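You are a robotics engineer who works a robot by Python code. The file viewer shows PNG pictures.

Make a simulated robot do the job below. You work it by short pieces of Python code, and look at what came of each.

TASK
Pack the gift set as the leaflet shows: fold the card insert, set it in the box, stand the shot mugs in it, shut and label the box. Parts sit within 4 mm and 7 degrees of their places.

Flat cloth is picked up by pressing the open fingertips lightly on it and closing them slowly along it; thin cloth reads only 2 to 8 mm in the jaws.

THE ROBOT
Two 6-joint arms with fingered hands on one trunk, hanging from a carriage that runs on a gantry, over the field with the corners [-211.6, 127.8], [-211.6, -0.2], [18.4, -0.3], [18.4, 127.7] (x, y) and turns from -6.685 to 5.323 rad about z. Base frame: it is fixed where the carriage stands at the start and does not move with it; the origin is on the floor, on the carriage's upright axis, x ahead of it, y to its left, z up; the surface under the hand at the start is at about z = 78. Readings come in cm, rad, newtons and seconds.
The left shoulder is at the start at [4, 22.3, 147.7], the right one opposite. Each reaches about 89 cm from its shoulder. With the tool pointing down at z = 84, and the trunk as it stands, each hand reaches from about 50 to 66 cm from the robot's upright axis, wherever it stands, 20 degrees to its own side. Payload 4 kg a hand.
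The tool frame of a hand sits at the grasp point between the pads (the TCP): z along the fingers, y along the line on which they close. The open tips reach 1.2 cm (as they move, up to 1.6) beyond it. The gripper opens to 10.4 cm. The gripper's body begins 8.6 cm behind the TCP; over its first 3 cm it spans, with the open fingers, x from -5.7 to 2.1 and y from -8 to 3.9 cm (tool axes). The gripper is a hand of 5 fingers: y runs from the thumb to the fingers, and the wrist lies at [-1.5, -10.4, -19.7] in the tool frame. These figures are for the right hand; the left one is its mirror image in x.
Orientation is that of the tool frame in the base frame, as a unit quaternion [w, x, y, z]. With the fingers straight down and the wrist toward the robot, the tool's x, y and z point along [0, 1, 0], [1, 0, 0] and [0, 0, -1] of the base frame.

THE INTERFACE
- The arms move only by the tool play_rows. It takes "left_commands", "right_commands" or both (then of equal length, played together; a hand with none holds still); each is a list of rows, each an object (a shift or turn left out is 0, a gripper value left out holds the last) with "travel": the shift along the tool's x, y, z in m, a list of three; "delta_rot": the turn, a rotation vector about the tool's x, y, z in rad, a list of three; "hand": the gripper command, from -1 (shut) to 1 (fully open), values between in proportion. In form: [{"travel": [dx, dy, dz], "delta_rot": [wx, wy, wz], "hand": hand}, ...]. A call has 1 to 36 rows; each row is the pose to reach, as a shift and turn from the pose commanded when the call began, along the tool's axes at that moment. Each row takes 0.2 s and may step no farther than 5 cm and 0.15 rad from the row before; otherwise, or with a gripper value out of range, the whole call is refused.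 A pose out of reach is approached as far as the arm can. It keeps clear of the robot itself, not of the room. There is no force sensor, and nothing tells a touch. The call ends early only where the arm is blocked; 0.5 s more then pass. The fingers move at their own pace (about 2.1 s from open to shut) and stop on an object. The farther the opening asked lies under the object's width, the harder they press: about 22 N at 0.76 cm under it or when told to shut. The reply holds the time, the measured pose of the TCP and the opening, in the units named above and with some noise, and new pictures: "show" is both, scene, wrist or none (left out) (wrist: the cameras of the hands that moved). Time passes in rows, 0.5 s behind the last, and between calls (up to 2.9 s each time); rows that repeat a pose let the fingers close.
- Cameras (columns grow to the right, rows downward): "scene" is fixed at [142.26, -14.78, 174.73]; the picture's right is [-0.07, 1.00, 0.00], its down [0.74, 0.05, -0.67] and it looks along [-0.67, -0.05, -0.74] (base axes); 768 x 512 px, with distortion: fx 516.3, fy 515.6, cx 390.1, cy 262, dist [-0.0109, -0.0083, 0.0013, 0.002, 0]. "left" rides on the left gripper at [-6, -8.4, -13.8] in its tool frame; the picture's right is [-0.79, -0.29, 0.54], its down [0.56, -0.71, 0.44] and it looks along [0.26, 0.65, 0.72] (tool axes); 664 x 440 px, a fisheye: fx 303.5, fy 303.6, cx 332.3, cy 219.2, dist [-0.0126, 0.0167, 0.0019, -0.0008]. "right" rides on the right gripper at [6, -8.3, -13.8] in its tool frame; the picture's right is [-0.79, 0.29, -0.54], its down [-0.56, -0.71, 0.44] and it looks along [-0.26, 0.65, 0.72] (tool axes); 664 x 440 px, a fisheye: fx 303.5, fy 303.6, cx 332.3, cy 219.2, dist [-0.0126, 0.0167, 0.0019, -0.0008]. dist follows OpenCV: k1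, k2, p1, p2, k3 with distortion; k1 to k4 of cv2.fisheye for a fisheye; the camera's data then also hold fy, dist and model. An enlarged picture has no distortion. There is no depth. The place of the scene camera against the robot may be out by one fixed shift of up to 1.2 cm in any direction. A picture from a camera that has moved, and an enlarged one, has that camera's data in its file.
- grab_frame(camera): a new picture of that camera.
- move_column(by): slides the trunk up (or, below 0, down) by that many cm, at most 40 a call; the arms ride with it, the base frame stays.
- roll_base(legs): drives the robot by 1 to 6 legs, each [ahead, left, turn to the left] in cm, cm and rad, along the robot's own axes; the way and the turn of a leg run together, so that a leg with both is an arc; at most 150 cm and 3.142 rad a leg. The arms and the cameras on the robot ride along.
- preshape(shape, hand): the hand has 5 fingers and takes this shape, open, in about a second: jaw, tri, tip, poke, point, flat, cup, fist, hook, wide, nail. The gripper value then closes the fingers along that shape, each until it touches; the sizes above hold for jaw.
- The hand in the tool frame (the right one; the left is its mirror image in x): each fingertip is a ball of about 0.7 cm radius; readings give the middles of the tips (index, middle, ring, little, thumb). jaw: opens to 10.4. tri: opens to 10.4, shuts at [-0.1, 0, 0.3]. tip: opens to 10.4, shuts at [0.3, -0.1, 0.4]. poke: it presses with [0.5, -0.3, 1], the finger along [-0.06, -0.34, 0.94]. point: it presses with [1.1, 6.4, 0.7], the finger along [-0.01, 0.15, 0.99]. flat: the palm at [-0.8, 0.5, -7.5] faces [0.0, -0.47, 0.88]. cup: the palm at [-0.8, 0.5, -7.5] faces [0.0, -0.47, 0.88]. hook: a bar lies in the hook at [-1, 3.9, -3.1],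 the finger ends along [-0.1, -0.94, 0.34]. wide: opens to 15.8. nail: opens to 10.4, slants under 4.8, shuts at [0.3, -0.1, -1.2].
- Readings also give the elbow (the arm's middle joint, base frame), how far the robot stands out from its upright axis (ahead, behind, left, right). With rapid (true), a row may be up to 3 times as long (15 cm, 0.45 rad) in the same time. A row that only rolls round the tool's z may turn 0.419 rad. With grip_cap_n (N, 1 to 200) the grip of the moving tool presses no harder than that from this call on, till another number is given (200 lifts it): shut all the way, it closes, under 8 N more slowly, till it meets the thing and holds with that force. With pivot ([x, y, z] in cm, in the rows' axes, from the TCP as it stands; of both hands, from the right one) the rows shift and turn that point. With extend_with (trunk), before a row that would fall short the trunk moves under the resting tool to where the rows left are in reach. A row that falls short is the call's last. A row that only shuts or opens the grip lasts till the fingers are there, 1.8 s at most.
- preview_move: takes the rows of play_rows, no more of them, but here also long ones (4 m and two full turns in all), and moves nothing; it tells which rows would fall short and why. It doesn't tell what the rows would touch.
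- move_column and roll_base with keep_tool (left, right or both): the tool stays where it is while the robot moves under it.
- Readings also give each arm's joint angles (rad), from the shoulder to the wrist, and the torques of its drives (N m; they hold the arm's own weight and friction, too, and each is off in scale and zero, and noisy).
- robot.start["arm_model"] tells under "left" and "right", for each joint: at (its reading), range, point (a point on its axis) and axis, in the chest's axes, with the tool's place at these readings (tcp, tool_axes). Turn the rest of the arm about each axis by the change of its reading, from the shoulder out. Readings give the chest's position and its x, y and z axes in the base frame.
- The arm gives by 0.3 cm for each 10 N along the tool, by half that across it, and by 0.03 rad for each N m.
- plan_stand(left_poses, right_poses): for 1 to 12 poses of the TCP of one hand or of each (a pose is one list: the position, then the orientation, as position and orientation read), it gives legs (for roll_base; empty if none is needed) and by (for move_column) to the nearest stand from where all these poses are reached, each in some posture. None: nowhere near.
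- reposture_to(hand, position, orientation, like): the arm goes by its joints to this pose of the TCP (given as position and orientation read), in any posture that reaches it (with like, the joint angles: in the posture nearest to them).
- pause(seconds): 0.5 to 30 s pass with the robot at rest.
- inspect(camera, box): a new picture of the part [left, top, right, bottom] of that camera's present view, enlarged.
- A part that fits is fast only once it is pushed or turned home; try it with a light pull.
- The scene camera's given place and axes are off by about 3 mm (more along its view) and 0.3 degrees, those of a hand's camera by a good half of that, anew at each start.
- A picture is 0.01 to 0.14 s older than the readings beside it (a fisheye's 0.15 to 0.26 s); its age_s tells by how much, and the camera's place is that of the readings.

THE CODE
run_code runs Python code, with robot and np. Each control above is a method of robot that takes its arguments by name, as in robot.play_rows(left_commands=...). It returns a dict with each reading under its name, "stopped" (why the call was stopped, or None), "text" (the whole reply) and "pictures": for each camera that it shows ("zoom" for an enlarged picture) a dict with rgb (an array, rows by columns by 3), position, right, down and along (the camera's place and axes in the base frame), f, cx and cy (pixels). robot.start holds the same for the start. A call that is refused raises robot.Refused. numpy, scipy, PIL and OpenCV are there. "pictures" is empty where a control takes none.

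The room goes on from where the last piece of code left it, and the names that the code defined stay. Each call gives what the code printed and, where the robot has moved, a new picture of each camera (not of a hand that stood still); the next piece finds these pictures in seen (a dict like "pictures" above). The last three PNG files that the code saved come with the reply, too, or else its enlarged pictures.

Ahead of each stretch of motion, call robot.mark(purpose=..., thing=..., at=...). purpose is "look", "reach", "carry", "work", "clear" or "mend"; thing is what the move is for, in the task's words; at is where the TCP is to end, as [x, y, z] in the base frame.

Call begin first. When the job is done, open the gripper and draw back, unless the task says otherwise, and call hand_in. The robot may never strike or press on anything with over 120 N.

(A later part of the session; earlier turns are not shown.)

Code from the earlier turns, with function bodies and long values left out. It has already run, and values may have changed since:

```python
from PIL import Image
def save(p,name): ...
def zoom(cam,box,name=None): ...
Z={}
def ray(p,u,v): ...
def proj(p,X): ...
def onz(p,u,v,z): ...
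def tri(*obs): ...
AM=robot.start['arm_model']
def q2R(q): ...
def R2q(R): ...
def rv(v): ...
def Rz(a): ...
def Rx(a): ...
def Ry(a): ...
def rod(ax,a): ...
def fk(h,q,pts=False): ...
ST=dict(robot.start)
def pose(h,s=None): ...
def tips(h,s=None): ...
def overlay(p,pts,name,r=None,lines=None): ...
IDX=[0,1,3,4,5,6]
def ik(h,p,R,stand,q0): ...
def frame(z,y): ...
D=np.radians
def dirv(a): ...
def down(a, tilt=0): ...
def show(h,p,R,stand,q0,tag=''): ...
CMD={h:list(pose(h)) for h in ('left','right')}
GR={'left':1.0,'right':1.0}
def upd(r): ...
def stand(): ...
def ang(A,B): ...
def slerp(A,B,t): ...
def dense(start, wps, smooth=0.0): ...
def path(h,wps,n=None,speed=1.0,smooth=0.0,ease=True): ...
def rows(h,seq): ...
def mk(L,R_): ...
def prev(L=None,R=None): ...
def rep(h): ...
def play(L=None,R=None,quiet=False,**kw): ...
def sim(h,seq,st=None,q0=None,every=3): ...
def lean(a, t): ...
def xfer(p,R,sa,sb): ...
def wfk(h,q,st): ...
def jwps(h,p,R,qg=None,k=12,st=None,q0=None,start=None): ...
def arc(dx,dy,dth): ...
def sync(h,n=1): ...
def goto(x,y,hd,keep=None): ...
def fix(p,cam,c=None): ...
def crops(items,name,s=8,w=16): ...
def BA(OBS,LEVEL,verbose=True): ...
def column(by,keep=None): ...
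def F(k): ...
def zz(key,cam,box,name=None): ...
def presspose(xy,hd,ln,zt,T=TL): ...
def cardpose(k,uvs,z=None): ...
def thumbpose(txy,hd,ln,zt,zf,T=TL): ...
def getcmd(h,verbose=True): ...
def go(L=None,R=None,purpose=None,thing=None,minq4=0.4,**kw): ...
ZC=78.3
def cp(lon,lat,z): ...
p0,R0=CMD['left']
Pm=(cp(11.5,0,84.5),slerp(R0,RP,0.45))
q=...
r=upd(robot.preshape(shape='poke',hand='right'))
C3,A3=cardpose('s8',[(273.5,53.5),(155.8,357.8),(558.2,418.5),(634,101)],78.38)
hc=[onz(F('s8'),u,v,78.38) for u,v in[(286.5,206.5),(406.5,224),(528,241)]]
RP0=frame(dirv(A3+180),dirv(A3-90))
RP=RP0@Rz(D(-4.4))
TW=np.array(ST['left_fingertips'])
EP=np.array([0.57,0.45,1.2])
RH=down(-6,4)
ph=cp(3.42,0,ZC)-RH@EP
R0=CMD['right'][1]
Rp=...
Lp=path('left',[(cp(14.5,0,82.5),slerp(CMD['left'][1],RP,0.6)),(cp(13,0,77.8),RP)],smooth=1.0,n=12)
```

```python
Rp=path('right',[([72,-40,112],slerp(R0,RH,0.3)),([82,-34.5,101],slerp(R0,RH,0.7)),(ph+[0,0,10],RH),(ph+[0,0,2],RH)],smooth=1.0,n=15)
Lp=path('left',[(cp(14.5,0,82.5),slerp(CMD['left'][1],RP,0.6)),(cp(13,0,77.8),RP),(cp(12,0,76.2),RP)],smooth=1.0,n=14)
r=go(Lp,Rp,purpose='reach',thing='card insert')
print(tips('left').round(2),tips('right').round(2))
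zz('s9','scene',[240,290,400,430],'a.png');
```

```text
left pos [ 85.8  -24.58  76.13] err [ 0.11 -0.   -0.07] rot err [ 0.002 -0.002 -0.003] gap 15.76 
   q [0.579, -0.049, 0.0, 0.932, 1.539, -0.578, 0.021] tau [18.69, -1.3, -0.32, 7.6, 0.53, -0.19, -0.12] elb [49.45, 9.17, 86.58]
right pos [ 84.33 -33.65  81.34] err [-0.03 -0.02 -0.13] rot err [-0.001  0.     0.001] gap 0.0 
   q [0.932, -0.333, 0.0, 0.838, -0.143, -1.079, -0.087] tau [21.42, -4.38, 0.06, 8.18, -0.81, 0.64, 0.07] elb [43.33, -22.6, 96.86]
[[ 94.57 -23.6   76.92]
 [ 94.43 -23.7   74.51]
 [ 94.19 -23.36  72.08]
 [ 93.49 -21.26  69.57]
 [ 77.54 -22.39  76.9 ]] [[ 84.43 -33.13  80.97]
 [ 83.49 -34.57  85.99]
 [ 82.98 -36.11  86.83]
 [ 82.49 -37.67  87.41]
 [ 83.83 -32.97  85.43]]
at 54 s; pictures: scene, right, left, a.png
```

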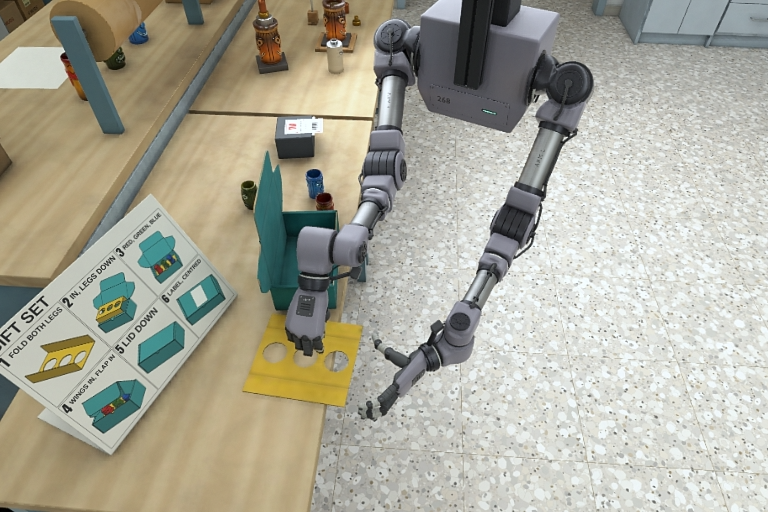

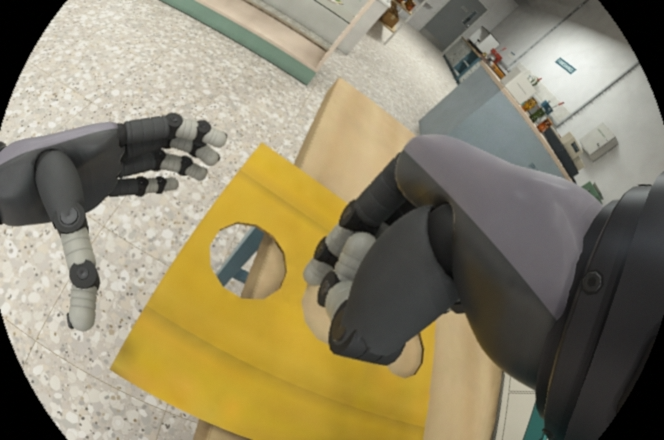

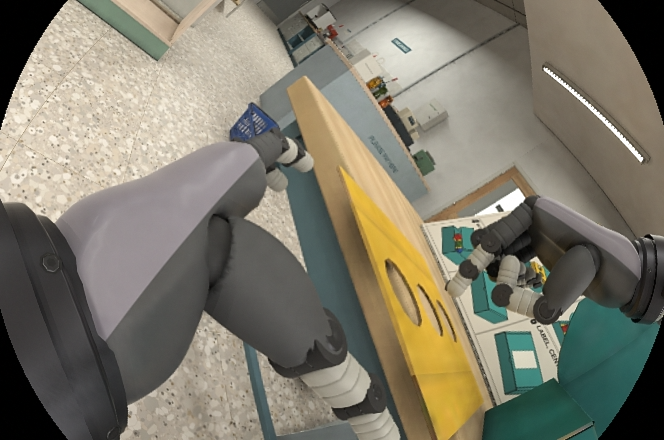

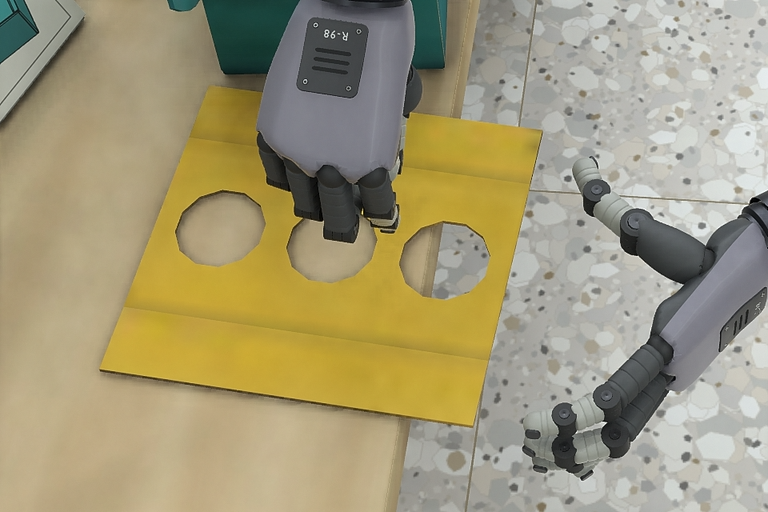

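```python
print(ST['right_fingertips'],ST['left_fingertips'])
zz('l5tip','left',[380,220,520,360]);zz('r5hand','right',[30,100,300,400]);zz('r5tip','right',[200,190,380,370]);zz('l5c','left',[270,120,380,230])
TT=np.vstack([tips('left'),tips('right')[:1]])
outl=[[cp(a*10.7,b*9.94,ZC+0.05) for a,b in[(1,1),(1,-1),(-1,-1),(-1,1),(1,1)]]]+[[cp(l+2.65*np.cos(t),2.65*np.sin(t),ZC+0.05) for t in np.linspace(0,2*np.pi,25)] for l in(-6.8,0,6.8)]
def multi(keys,pts,name,r=0.7,lines=None):
    ims=[]
    for k in keys:
        overlay(F(k),pts,'/tmp/t.png',r,lines); ims.append(np.array(Image.open('/tmp/t.png')))
    H=max(i.shape[0] for i in ims); ims=[np.pad(i,((0,H-i.shape[0]),(0,0),(0,0))) for i in ims]
    Image.fromarray(np.hstack(ims)).save(name)
multi(['l5tip','r5tip'],TT,'a.png',lines=outl);multi(['r5hand','l5c'],TT,'b.png',lines=outl)
zz('s9h','scene',[340,325,420,430]);multi(['s9h'],TT,'c.png',lines=outl)
```

```text
[[0.53, 0.02, 0.37], [-1.01, -0.42, -4.69], [-2.59, -0.71, -5.55], [-4.19, -0.99, -6.15], [0.62, -0.28, -4.12]] [[-1.43, 8.56, -1.76], [0.98, 8.62, -1.64], [3.42, 8.53, -1.96], [5.99, 7.84, -3.98], [-0.13, -8.46, -1.45]]
at 54 s; pictures: b.png, t.png, c.png
```

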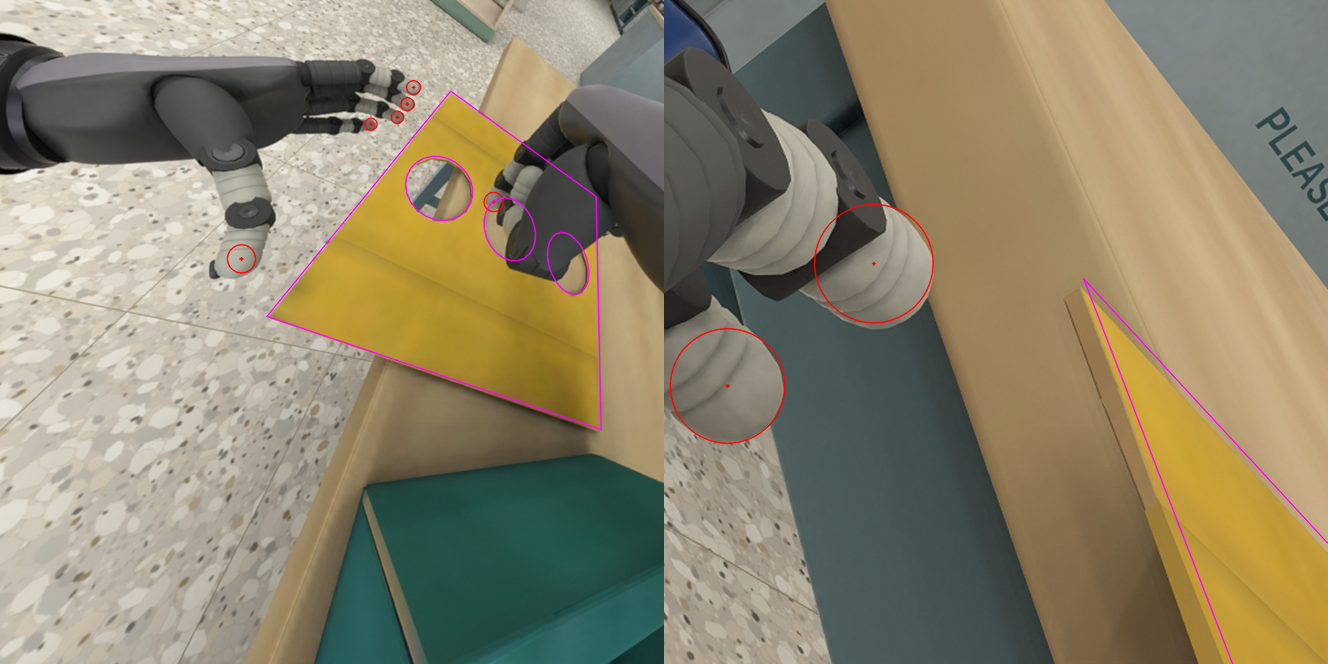

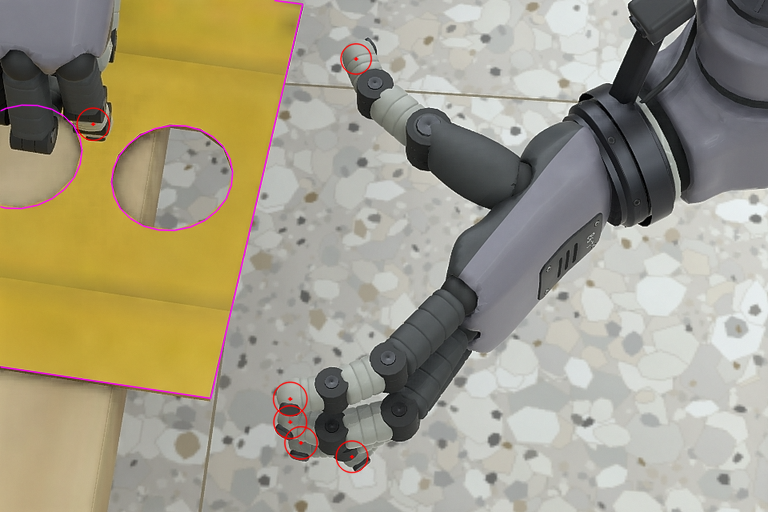

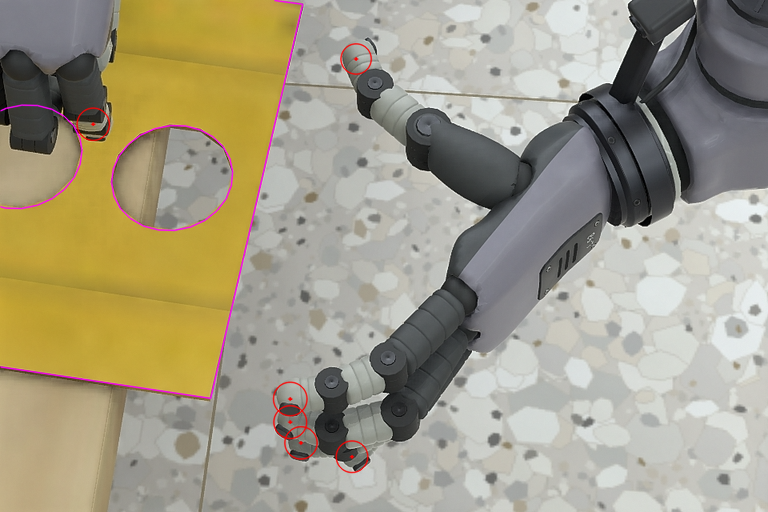

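```python
def pushpose(Ti,Tt,di,dt,zi,zt,lat):
    R=RP0.copy()
    for it in range(4):
        v=R@(Ti-Tt); ax=dirv(A3+180); la=dirv(A3-90)
        want=ax*(di-dt)+np.array([0,0,zi-zt]); want=want+la*np.sqrt(v@v-want@want)
        c_=np.cross(v,want)/(v@v); R=rv(c_)@R
    mid=cp(10.7-(di+dt)/2,lat,(zi+zt)/2)
    return mid-R@((Ti+Tt)/2),R
TW=np.array(ST['left_fingertips'])
Pa=pushpose(TW[0],TW[4],1.3,0.7,76.9,76.9,0)
Pb=pushpose(TW[0],TW[4],1.3,0.7,79.4,79.4,-0.1)
pr,Rr_=CMD['right']
Rp=path('right',[(pr+[0.5,0,-1.2],Rr_),(pr+[0.5,0,-2.15],Rr_)],n=4)
Lp=path('left',[Pa],n=4)
r=go(Lp,Rp,purpose='reach',thing='card insert')
print(tips('left').round(2),tips('right').round(2)[0],ST['right_fingertips'][0])
zz('s10','scene',[240,290,400,430],'a.png');
```

```text
left pos [ 85.29 -28.41  76.25] err [0.13 0.03 0.12] rot err [-0.001 -0.001 -0.002] gap 15.76 
   q [0.717, -0.077, 0.0, 0.677, 1.682, -0.609, -0.176] tau [20.01, -2.36, -0.4, 7.02, 0.8, -0.41, -0.19] elb [52.33, 7.04, 89.84]
right pos [ 84.96 -33.63  79.31] err [ 0.1   0.   -0.01] rot err [-0.001 -0.002  0.001] gap 0.0 
   q [0.949, -0.325, 0.0, 0.74, -0.14, -0.997, -0.077] tau [21.42, -3.56, 0.07, 7.16, -0.58, 0.57, 0.13] elb [43.23, -23.23, 97.15]
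[[ 94.09 -27.88  77.03]
 [ 93.96 -27.99  74.62]
 [ 93.73 -27.63  72.2 ]
 [ 93.14 -25.51  69.69]
 [ 77.15 -25.79  77.01]] [ 85.06 -33.11  78.94] [0.53, 0.02, 0.37]
at 55 s; pictures: scene, right, left, a.png
```

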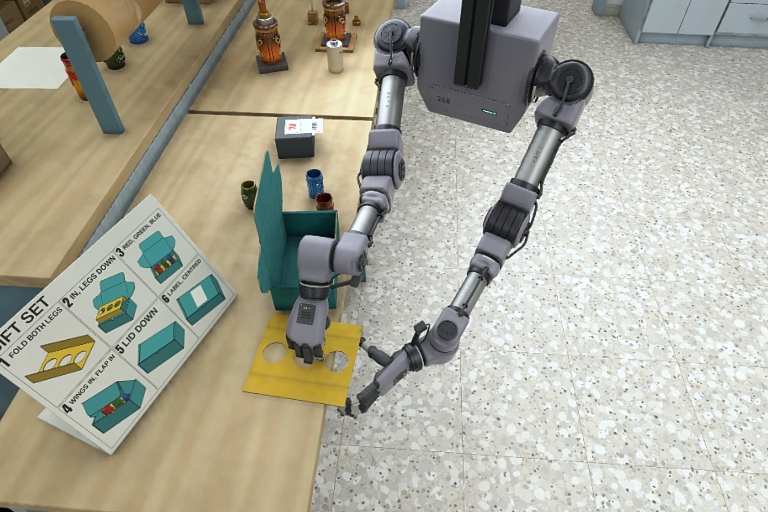

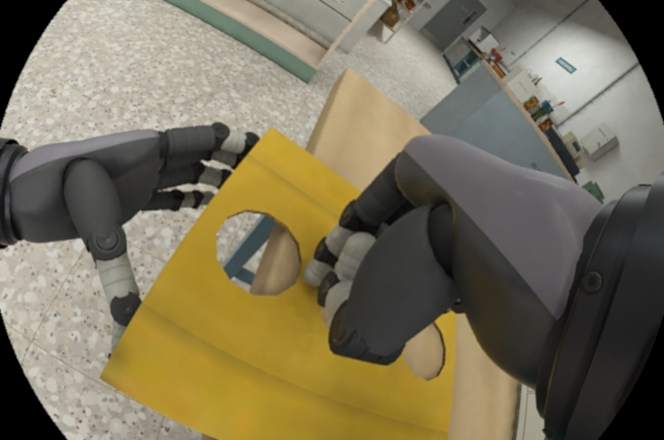

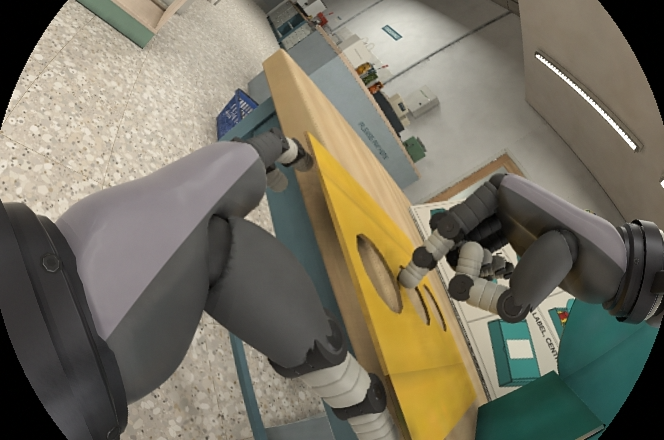

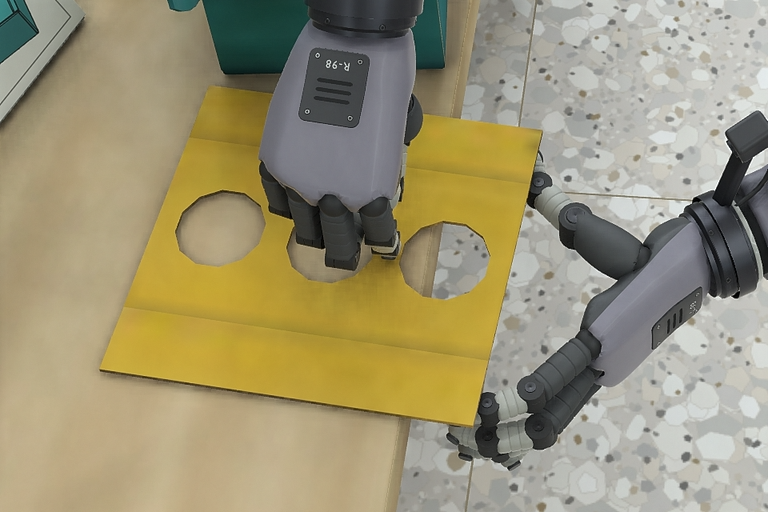

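```python
pr,Rr_=CMD['right']
Rp=path('right',[(pr+[0,0,-0.35],Rr_)],n=1)
Lp=[(CMD['left'][0],CMD['left'][1],1)]+path('left',[Pb],n=6)
r=go(Lp,Rp,purpose='work',thing='card insert')
print(tips('left').round(2),ST['left_fingertips'],tips('right').round(2)[0],ST['right_fingertips'][0])
zz('s10','scene',[240,290,400,430],'a.png');
```

```text
left pos [ 85.1  -28.38  78.44] err [ 0.04  0.05 -0.19] rot err [-0.004  0.002  0.001] gap 15.51 
   q [0.634, -0.106, 0.0, 0.901, 1.454, -0.59, 0.073] tau [28.52, -4.17, -0.5, 13.48, 2.28, 0.32, 0.12] elb [50.04, 6.52, 87.85]
right pos [ 85.5  -33.81  80.22] err [ 0.64 -0.18  1.25] rot err [-0.    -0.015  0.001] gap 0.0 
   q [0.96, -0.325, 0.0, 0.738, -0.136, -0.991, -0.073] tau [8.36, -1.54, 0.06, 0.02, -0.27, -2.24, -0.23] elb [43.3, -23.34, 97.69]
[[ 93.91 -27.82  79.19]
 [ 93.76 -27.93  76.79]
 [ 93.53 -27.59  74.36]
 [ 92.92 -25.47  71.84]
 [ 76.95 -25.68  78.89]] [[-1.43, 8.56, -1.76], [0.98, 8.62, -1.64], [3.42, 8.53, -1.96], [5.99, 7.84, -3.98], [0.2, -8.45, -1.55]] [ 85.   -33.3   80.21] [0.46, -0.55, -0.04]
at 57 s; pictures: scene, right, left, a.png
```

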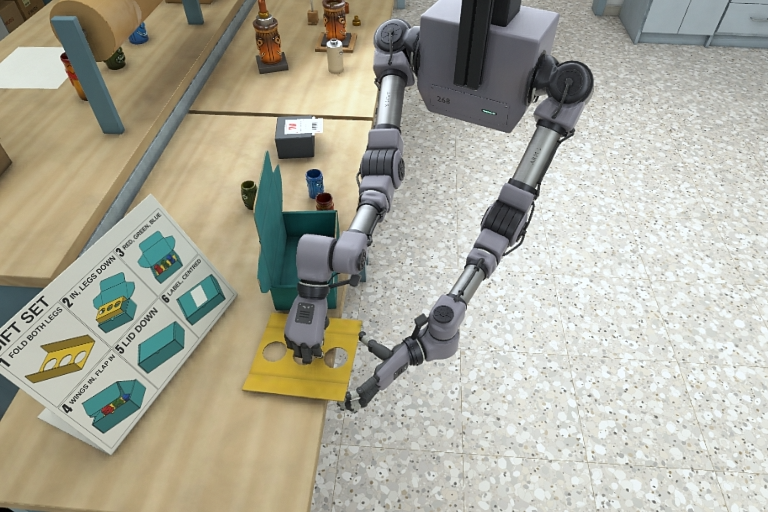

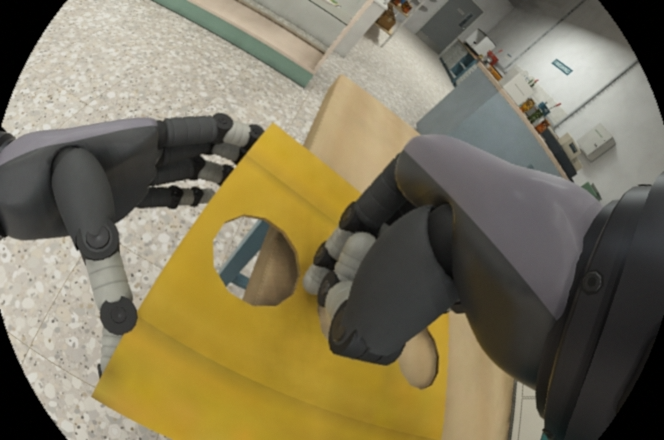

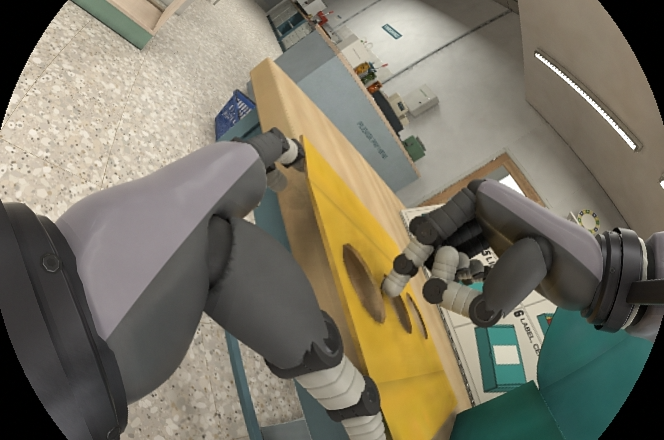

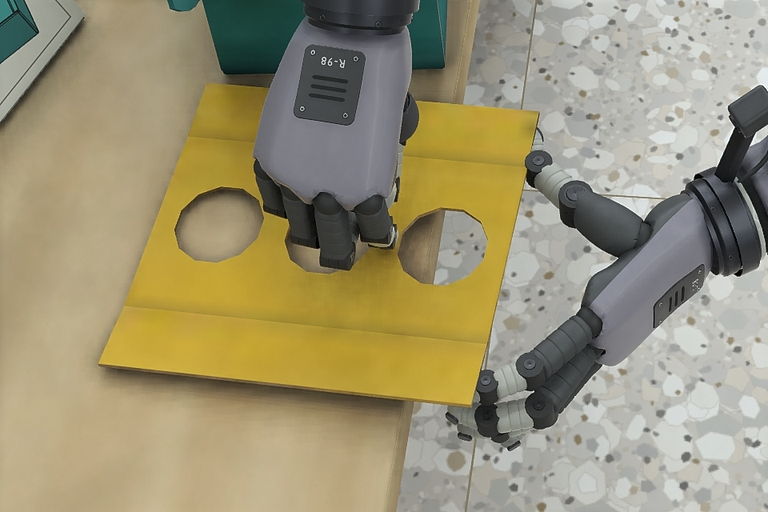

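```python
zz('l6e','left',[280,120,440,280]);zz('l6f','left',[320,280,480,440]);zz('r6e','right',[70,100,310,420]);zz('s11','scene',[325,310,385,410],'b.png')
Image.fromarray(np.hstack([Z['l6e']['rgb'],Z['l6f']['rgb']])).save('a.png');save(Z['r6e'],'c.png')
```

```text
at 57 s; pictures: b.png, a.png, c.png
```

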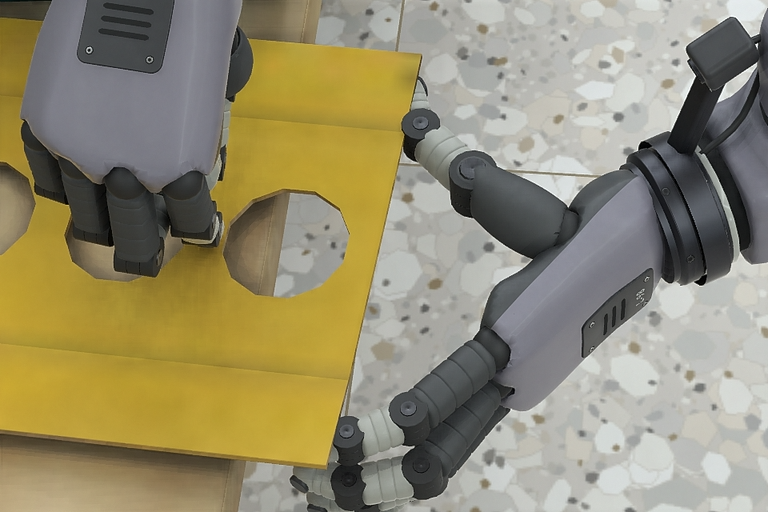

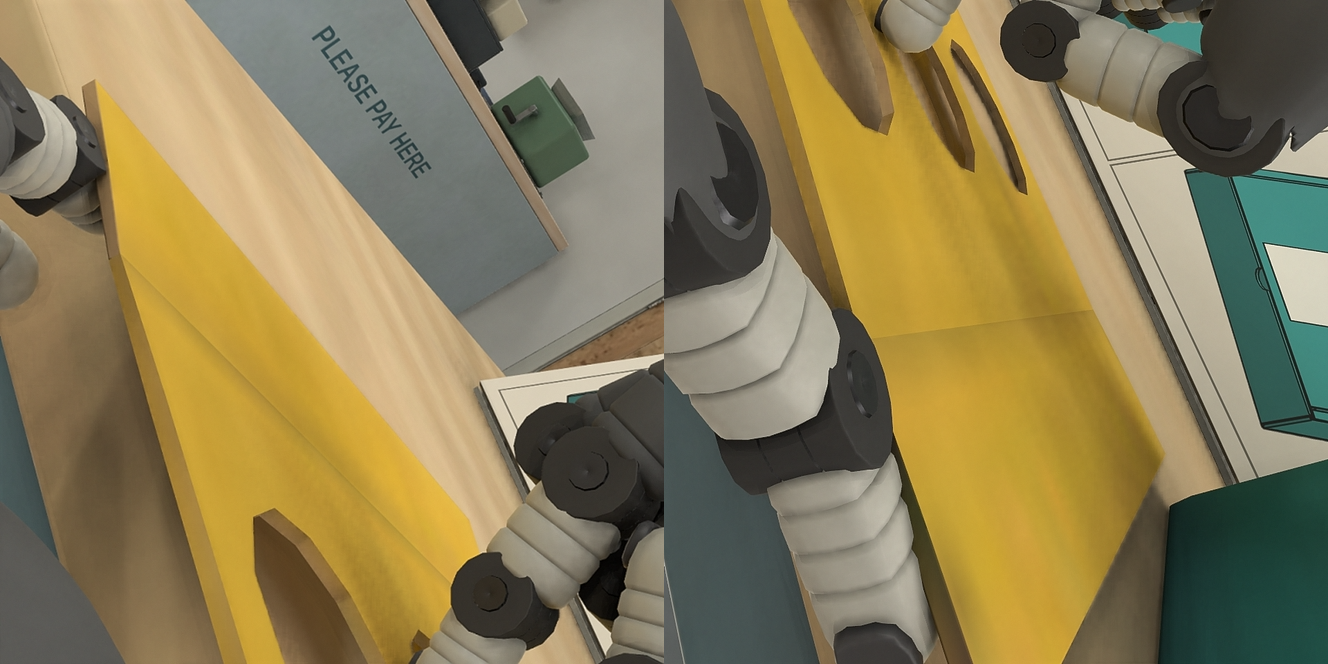

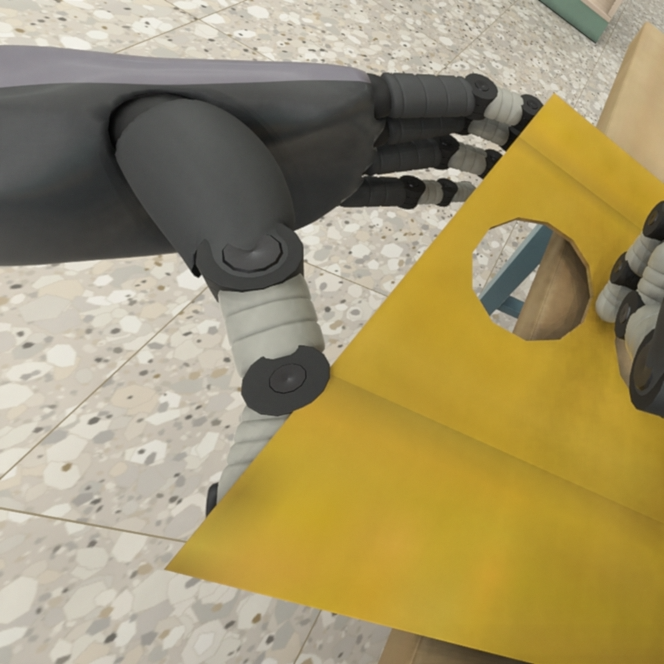

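```python
def wrench(h,tau0,s=None):
    s=s or ST
    q=np.array(s[h+'_joint angles']);m=AM[h];Rr=np.eye(3);t=np.zeros(3);ax=[];pt=[]
    for i in IDX:
        pp=m['_p'][i]; pt.append(Rr@pp+t); ax.append(Rr@m['_a'][i])
        Ri=rod(m['_a'][i],q[i]-m['at'][i]); t=t+Rr@(pp-Ri@pp); Rr=Rr@Ri
    T=Rr@np.array(m['tcp'])+t;B=Rz(stand()[2]);ax=np.array(ax);pt=np.array(pt)
    J=np.hstack([np.cross(ax,(T-pt)/100)@B.T,ax@B.T]); d=(np.array(s[h+'_joint torques'])-tau0)[IDX]
    sd=np.array([.8,.8,.5,.3,.2,.1]);A=np.vstack([J/sd[:,None],np.diag([1/20]*3+[1/.3]*3)])
    return np.linalg.lstsq(A,np.r_[d/sd,np.zeros(6)],rcond=None)[0].round(2)
tL0=np.array([19.3,-2.4,-.4,7.3,.6,-.3,-.15]);tR0=np.array([21.42,-4.0,0.07,7.7,-0.7,0.6,0.1])
print(wrench('left',tL0),wrench('right',tR0))
Pa=pushpose(TW[0],TW[4],1.3,0.7,77.1,77.1,0)
Pa2=pushpose(TW[0],TW[4],1.2,0.35,77.1,77.1,-0.35)
r=go(path('left',[Pa],n=3)+path('left',[Pa2],n=1),purpose='work',thing='card insert')
rep('right');print(wrench('left',tL0),wrench('right',tR0))
print(tips('left').round(2),ST['left_fingertips'],tips('right').round(2)[0],ST['right_fingertips'][0])
zz('l6e','left',[280,120,440,280]);zz('l6f','left',[320,280,480,440]);zz('s11','scene',[240,290,400,430],'b.png')
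Image.fromarray(np.hstack([Z['l6e']['rgb'],Z['l6f']['rgb']])).save('a.png')
```

```text
[ 3.15 -1.63 11.78  0.05 -0.15  0.05] [-4.71e+00 -0.00e+00 -1.64e+01 -5.00e-02  1.00e-02  7.00e-02]
left pos [ 84.89 -28.31  76.43] err [ 0.09 -0.13  0.11] rot err [ 0.001 -0.007  0.003] gap 15.61 
   q [0.686, -0.08, 0.0, 0.747, 1.627, -0.616, -0.12] tau [20.44, -1.54, -0.47, 7.25, 0.72, -0.34, -0.11] elb [51.94, 6.78, 88.81]
right pos [ 85.   -33.5   78.97] err [0.14 0.13 0.  ] rot err [-0.001  0.     0.001] gap 0.0 
   q [0.949, -0.325, 0.0, 0.73, -0.138, -0.986, -0.075] tau [20.17, -3.52, 0.02, 6.95, -0.74, 0.64, 0.06] elb [43.37, -23.13, 97.11]
[ 0.24  1.23  0.89  0.01  0.02 -0.1 ] [ 1.64 -0.7  -2.6  -0.03 -0.   -0.  ]
[[ 93.69 -27.88  77.27]
 [ 93.57 -27.97  74.86]
 [ 93.37 -27.6   72.43]
 [ 92.81 -25.47  69.93]
 [ 76.79 -25.77  77.31]] [[-1.43, 8.56, -1.76], [0.98, 8.62, -1.64], [3.42, 8.53, -1.96], [5.99, 7.84, -3.98], [-0.29, -8.43, -1.29]] [ 84.01 -32.88  79.12] [0.51, -1.04, -0.22]
at 59 s; pictures: scene, right, left, b.png, a.png
```

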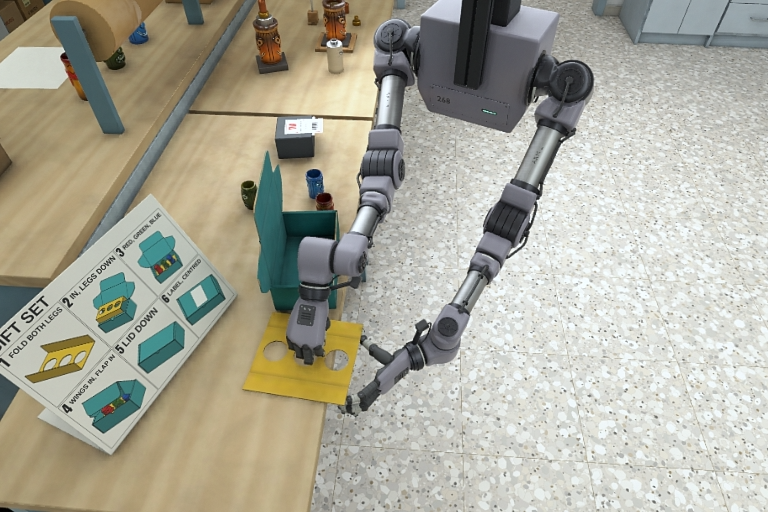

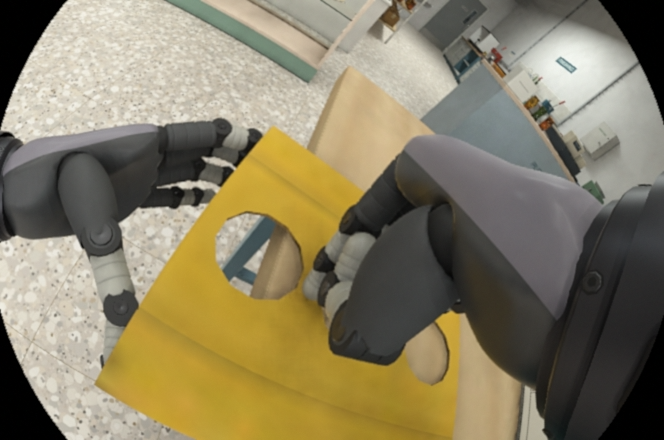

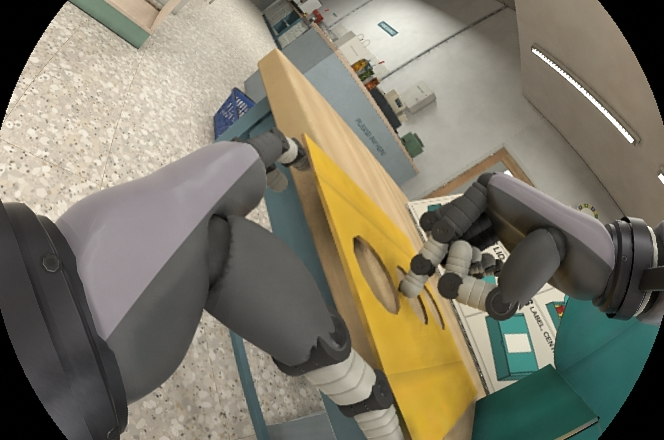

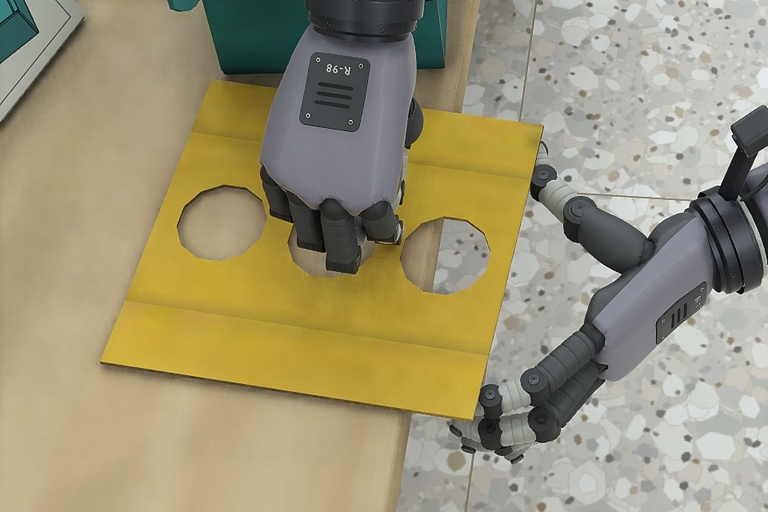

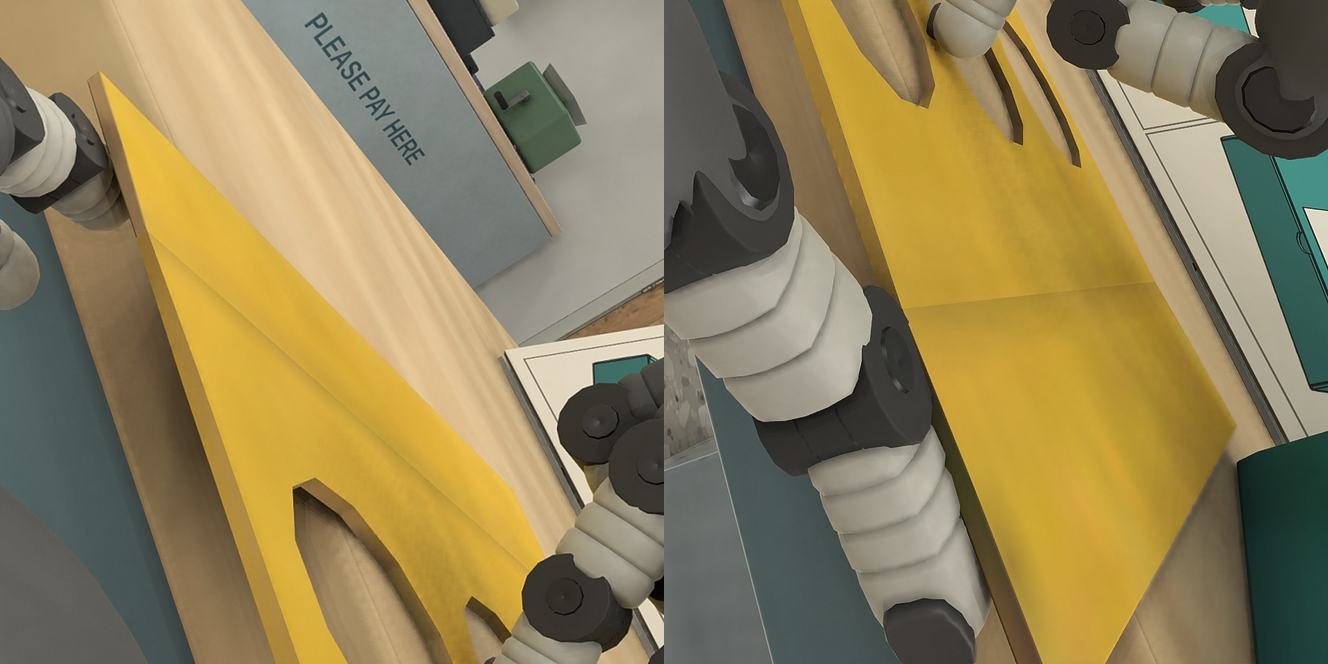

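```python
def holes(k,z=78.35):
    p=F(k);im=p['rgb'].astype(float);m=((im[...,0]-im[...,2])>95)&(im[...,0]>110)
    return m
C3,A3=cardpose('s11',[(211,79.5),(101,362),(474.5,417),(544,125)],78.4);print(C3,A3)
RP0=frame(dirv(A3+180),dirv(A3-90))
RH=down(0,20); Tp=np.array([0.52,-0.3,0.2])
ph=cp(3.42,0,78.98)-RH@Tp
pr,Rr_=CMD['right']
Rp=path('right',[(pr+[0.3,0,0.9],Rr_),(ph+[0,0,0.7],RH),(ph,RH)],n=6)
sim('right',Rp,every=2)
r=go(None,Rp,purpose='work',thing='card insert')
print(tips('right').round(2)[0],cp(3.42,0,79),ST['right_fingertips'][0])
zz('l7','left',[370,220,500,350],'a.png');
```

```text
[[ 73.35 -46.28  78.4 ]
 [ 93.19 -48.06  78.4 ]
 [ 95.   -26.72  78.4 ]
 [ 75.3  -24.94  78.4 ]]
[ 84.20995823 -36.49824684  78.4       ] 84.9772268616943
   1 [ 85.1 -33.6  79.9] e0.0 [ 0.91 -0.32  0.81 -0.11 -0.98 -0.12] elb [ 43. -23.  96.] wr [ 72. -34.  98.]
   3 [ 84.8 -33.6  79.9] e0.0 [ 0.78 -0.31  1.01 -0.01 -0.91 -0.26] elb [ 40. -22.  93.] wr [ 69. -35.  96.]
   5 [ 84.7 -33.6  79.3] e0.0 [ 0.74 -0.3   1.06  0.05 -0.85 -0.33] elb [ 39. -22.  91.] wr [ 68. -35.  94.]
right rows 6 worst 0.01 jump 0.11
right pos [ 84.87 -33.51  79.2 ] err [ 0.15  0.1  -0.07] rot err [ 0.001 -0.002  0.002] gap 0.0 
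   q [0.735, -0.305, 0.0, 1.059, 0.058, -0.852, -0.335] tau [19.68, -3.93, 0.16, 7.83, -0.48, 0.73, 0.14] elb [39.04, -22.23, 91.51]
[ 84.73 -33.02  78.86] [ 84.50938501 -33.09137972  79.        ] [0.49, -0.25, 0.27]
at 60 s; pictures: scene, right, a.png
```

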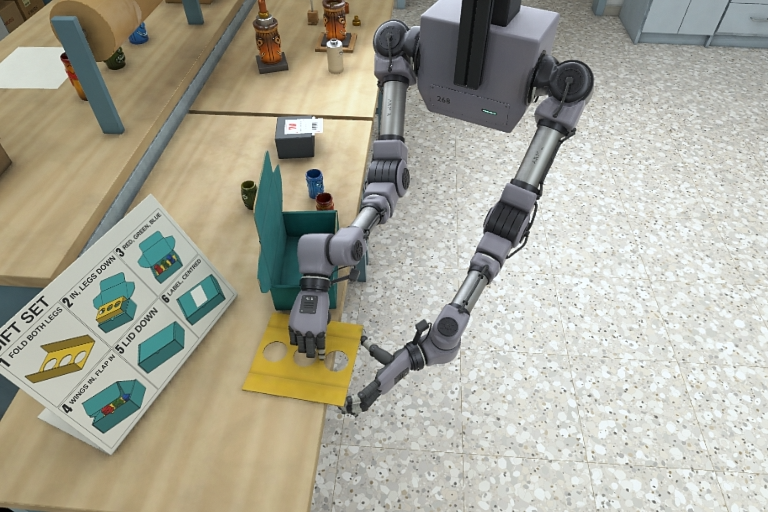

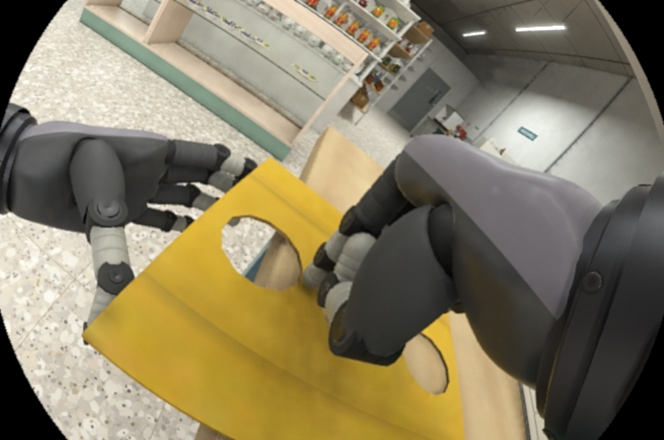

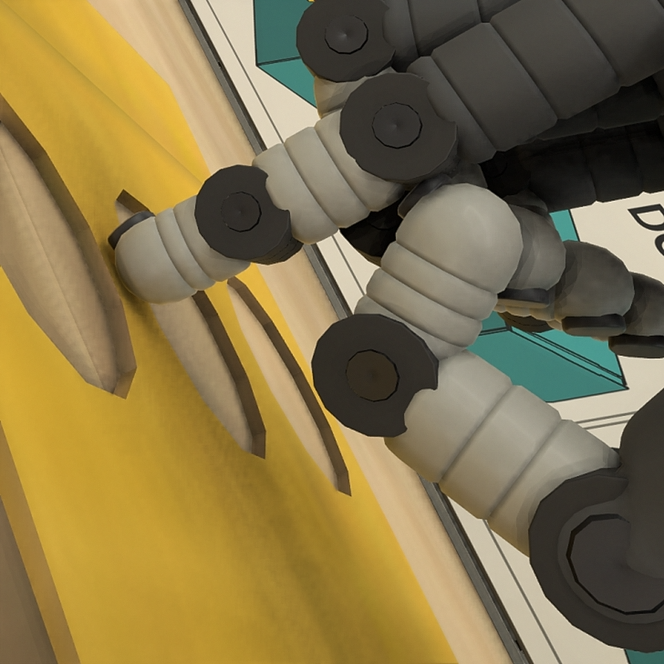

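```python
pr,Rr_=CMD['right']
Rp=path('right',[(pr+[-0.5,0.05,-1.5],Rr_)],n=3)
Pa2=pushpose(TW[0],TW[4],1.2,0.4,77.1,77.1,-0.4)
Pb=pushpose(TW[0],TW[4],1.2,0.4,78.9,79.1,-0.4)
Lp=path('left',[Pa2],n=3);old=CMD['left'];CMD['left']=list(Pa2);Lp+=path('left',[Pb],n=5);CMD['left']=old
r=go(Lp,Rp,purpose='work',thing='card insert')
print(wrench('left',tL0),wrench('right',np.array([19.68,-3.93,0.16,7.83,-0.48,0.73,0.14])))
print(tips('left').round(2),ST['left_fingertips'],tips('right').round(2)[0],ST['right_fingertips'][0])
zz('l6e','left',[280,120,440,280]);zz('l6f','left',[320,280,480,440]);zz('s11','scene',[240,290,400,430],'b.png')
Image.fromarray(np.hstack([Z['l6e']['rgb'],Z['l6f']['rgb']])).save('a.png')
```

```text
left pos [ 84.36 -28.03  77.76] err [ 0.04  0.14 -0.47] rot err [-0.001  0.018 -0.005] gap 15.44 
   q [0.614, -0.103, 0.0, 0.922, 1.431, -0.616, 0.112] tau [30.86, -6.12, -0.42, 15.66, 2.97, -0.39, -0.06] elb [49.67, 7.01, 87.49]
right pos [ 84.64 -33.63  79.52] err [ 0.42 -0.07  1.75] rot err [ 0.004 -0.025  0.001] gap 0.0 
   q [0.716, -0.304, 0.0, 1.094, 0.072, -0.846, -0.346] tau [2.25, -0.39, 0.1, -2.75, -1.02, -2.4, -0.46] elb [38.78, -22.19, 90.79]
[-0.8  -0.99 17.1   0.15 -0.4   0.03] [ 2.590e+00 -1.480e+00 -2.514e+01 -2.700e-01 -1.800e-01 -1.000e-02]
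[[ 93.24 -27.62  78.22]
 [ 92.98 -27.74  75.88]
 [ 92.69 -27.38  73.46]
 [ 92.06 -25.24  70.97]
 [ 76.31 -25.31  78.32]] [[-1.38, 8.61, -1.79], [0.98, 8.62, -1.64], [3.42, 8.53, -1.96], [5.99, 7.84, -3.98], [0.32, -8.39, -1.42]] [ 84.71 -33.08  79.23] [0.55, -0.04, 0.3]
at 62 s; pictures: scene, left, b.png, a.png
```

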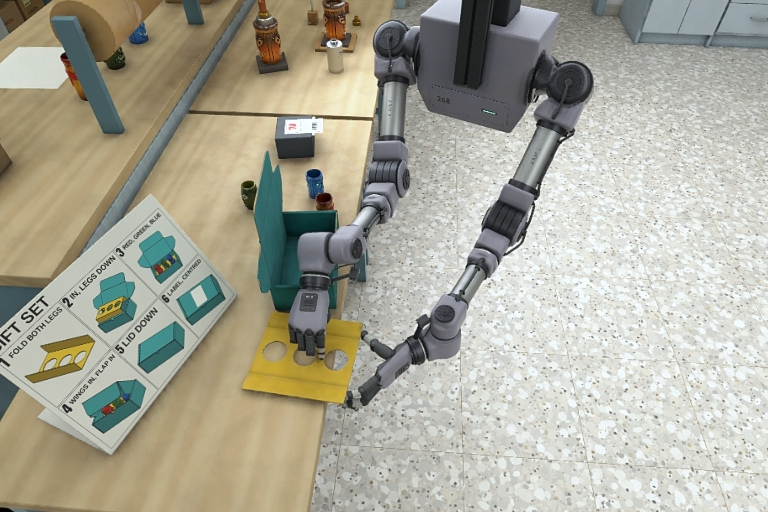

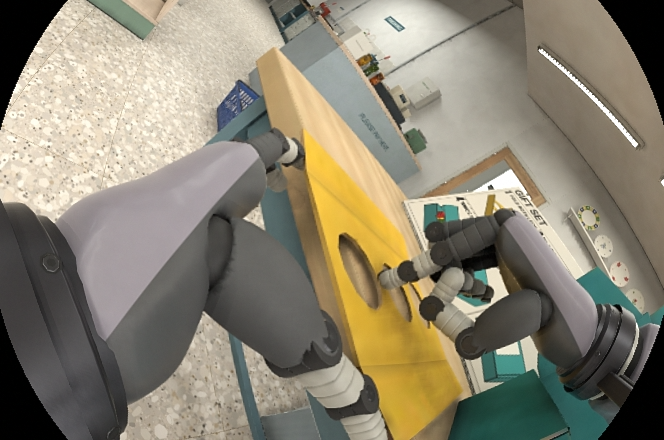

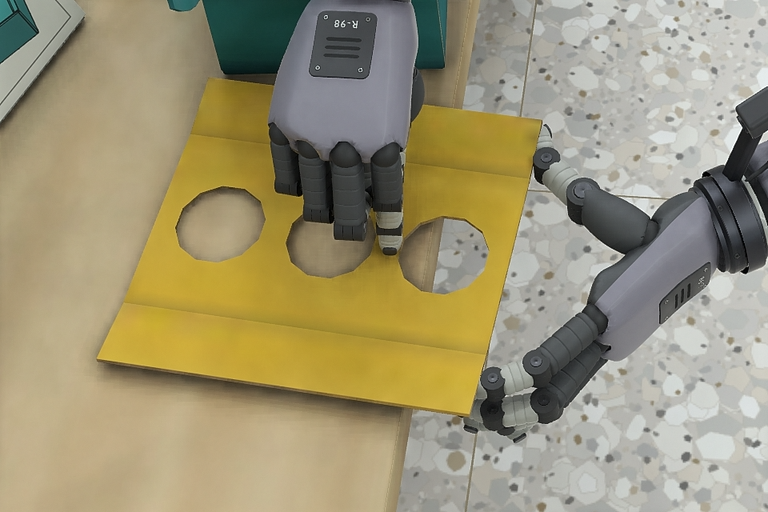

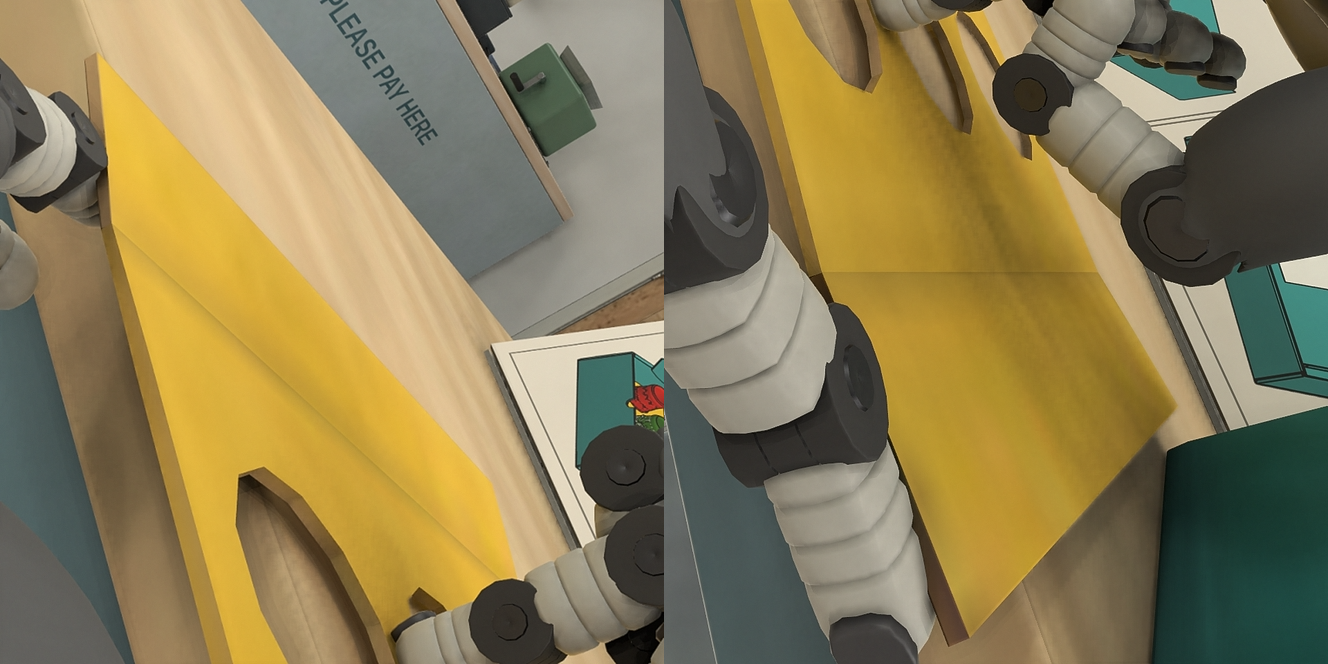

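```python
def onend(k,u,v,lon=10.7):
    p=F(k);d=ray(p,u,v);a=dirv(A3);t=((cp(lon,0,0)-p['position'])@a)/(d@a);X=p['position']+t*d
    return np.array([(X-C3)@dirv(A3-90),X[2]])
e=[onend('l6e',*uv) for uv in[(99,55),(112,222),(232,664)]];print(np.round(e,2))
def fingerpose(T,iA,iB,A_lat,A_z,dA,B_z,dB):
    # put tip iA at lateral A_lat, height A_z; tip iB at height B_z
    fi,th=(iA,iB) if iB==4 else (iB,iA)
    di,dt,zi,zt=(dA,dB,A_z,B_z) if iB==4 else (dB,dA,B_z,A_z)
    p,R=pushpose(T[fi],T[th],di,dt,zi,zt,0)
    lat=(p+R@T[iA]-C3)@dirv(A3-90)
    return p+dirv(A3-90)*(A_lat-lat),R
def seqs(h,*parts):
    old=CMD[h];og=GR[h];out=[]
    for wps,kw in parts:
        s=path(h,wps,**kw);out+=s;CMD[h]=[s[-1][0],s[-1][1]];GR[h]=s[-1][2]
    CMD[h]=old;GR[h]=og;return out
P1=fingerpose(TW,0,4,8.3,77.0,1.2,76.6,0.4)
P2=fingerpose(TW,0,4,9.15,77.0,1.0,76.0,0.3)
P3=fingerpose(TW,0,4,9.1,79.8,1.0,76.3,0.3)
Lp=seqs('left',([P1,P2],dict(n=3)),([P3],dict(n=5)))
r=go(Lp,None,purpose='work',thing='card insert')
tR1=np.array([19.68,-3.93,0.16,7.83,-0.48,0.73,0.14])
def report():
    print(wrench('left',tL0),wrench('right',tR1))
    T=tips('left');print('lat',((T-C3)@dirv(A3-90)).round(2),'lon',((T-C3)@dirv(A3)).round(2),'z',T[:,2].round(2),ST['left_fingertips'],'holder',tips('right').round(2)[0],ST['right_fingertips'][0])
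report()
zz('l6e','left',[260,100,440,280]);zz('l6f','left',[320,280,480,440]);zz('s11','scene',[240,290,400,430],'b.png')
Image.fromarray(np.hstack([Z['l6e']['rgb'],Z['l6f']['rgb']])).save('a.png')
```

```text
[[ 9.67 79.4 ]
 [ 5.99 78.77]
 [-1.64 78.71]]
MODEL left 2 e 0.02 [ 0.85 -0.04  0.    0.38  1.96 -0.69 -0.52]
[-0.8  -0.99 17.1   0.15 -0.4   0.03] [ 2.590e+00 -1.480e+00 -2.514e+01 -2.700e-01 -1.800e-01 -1.000e-02]
lat [ 8.22  7.97  7.65  6.83 -8.85] lon [ 9.63  9.49  9.83 11.9  10.45] z [78.22 75.88 73.46 70.97 78.32] [[-1.38, 8.61, -1.79], [0.98, 8.62, -1.64], [3.42, 8.53, -1.96], [5.99, 7.84, -3.98], [0.32, -8.39, -1.42]] holder [ 84.71 -33.08  79.23] [0.55, -0.04, 0.3]
at 62 s; pictures: b.png, a.png
```

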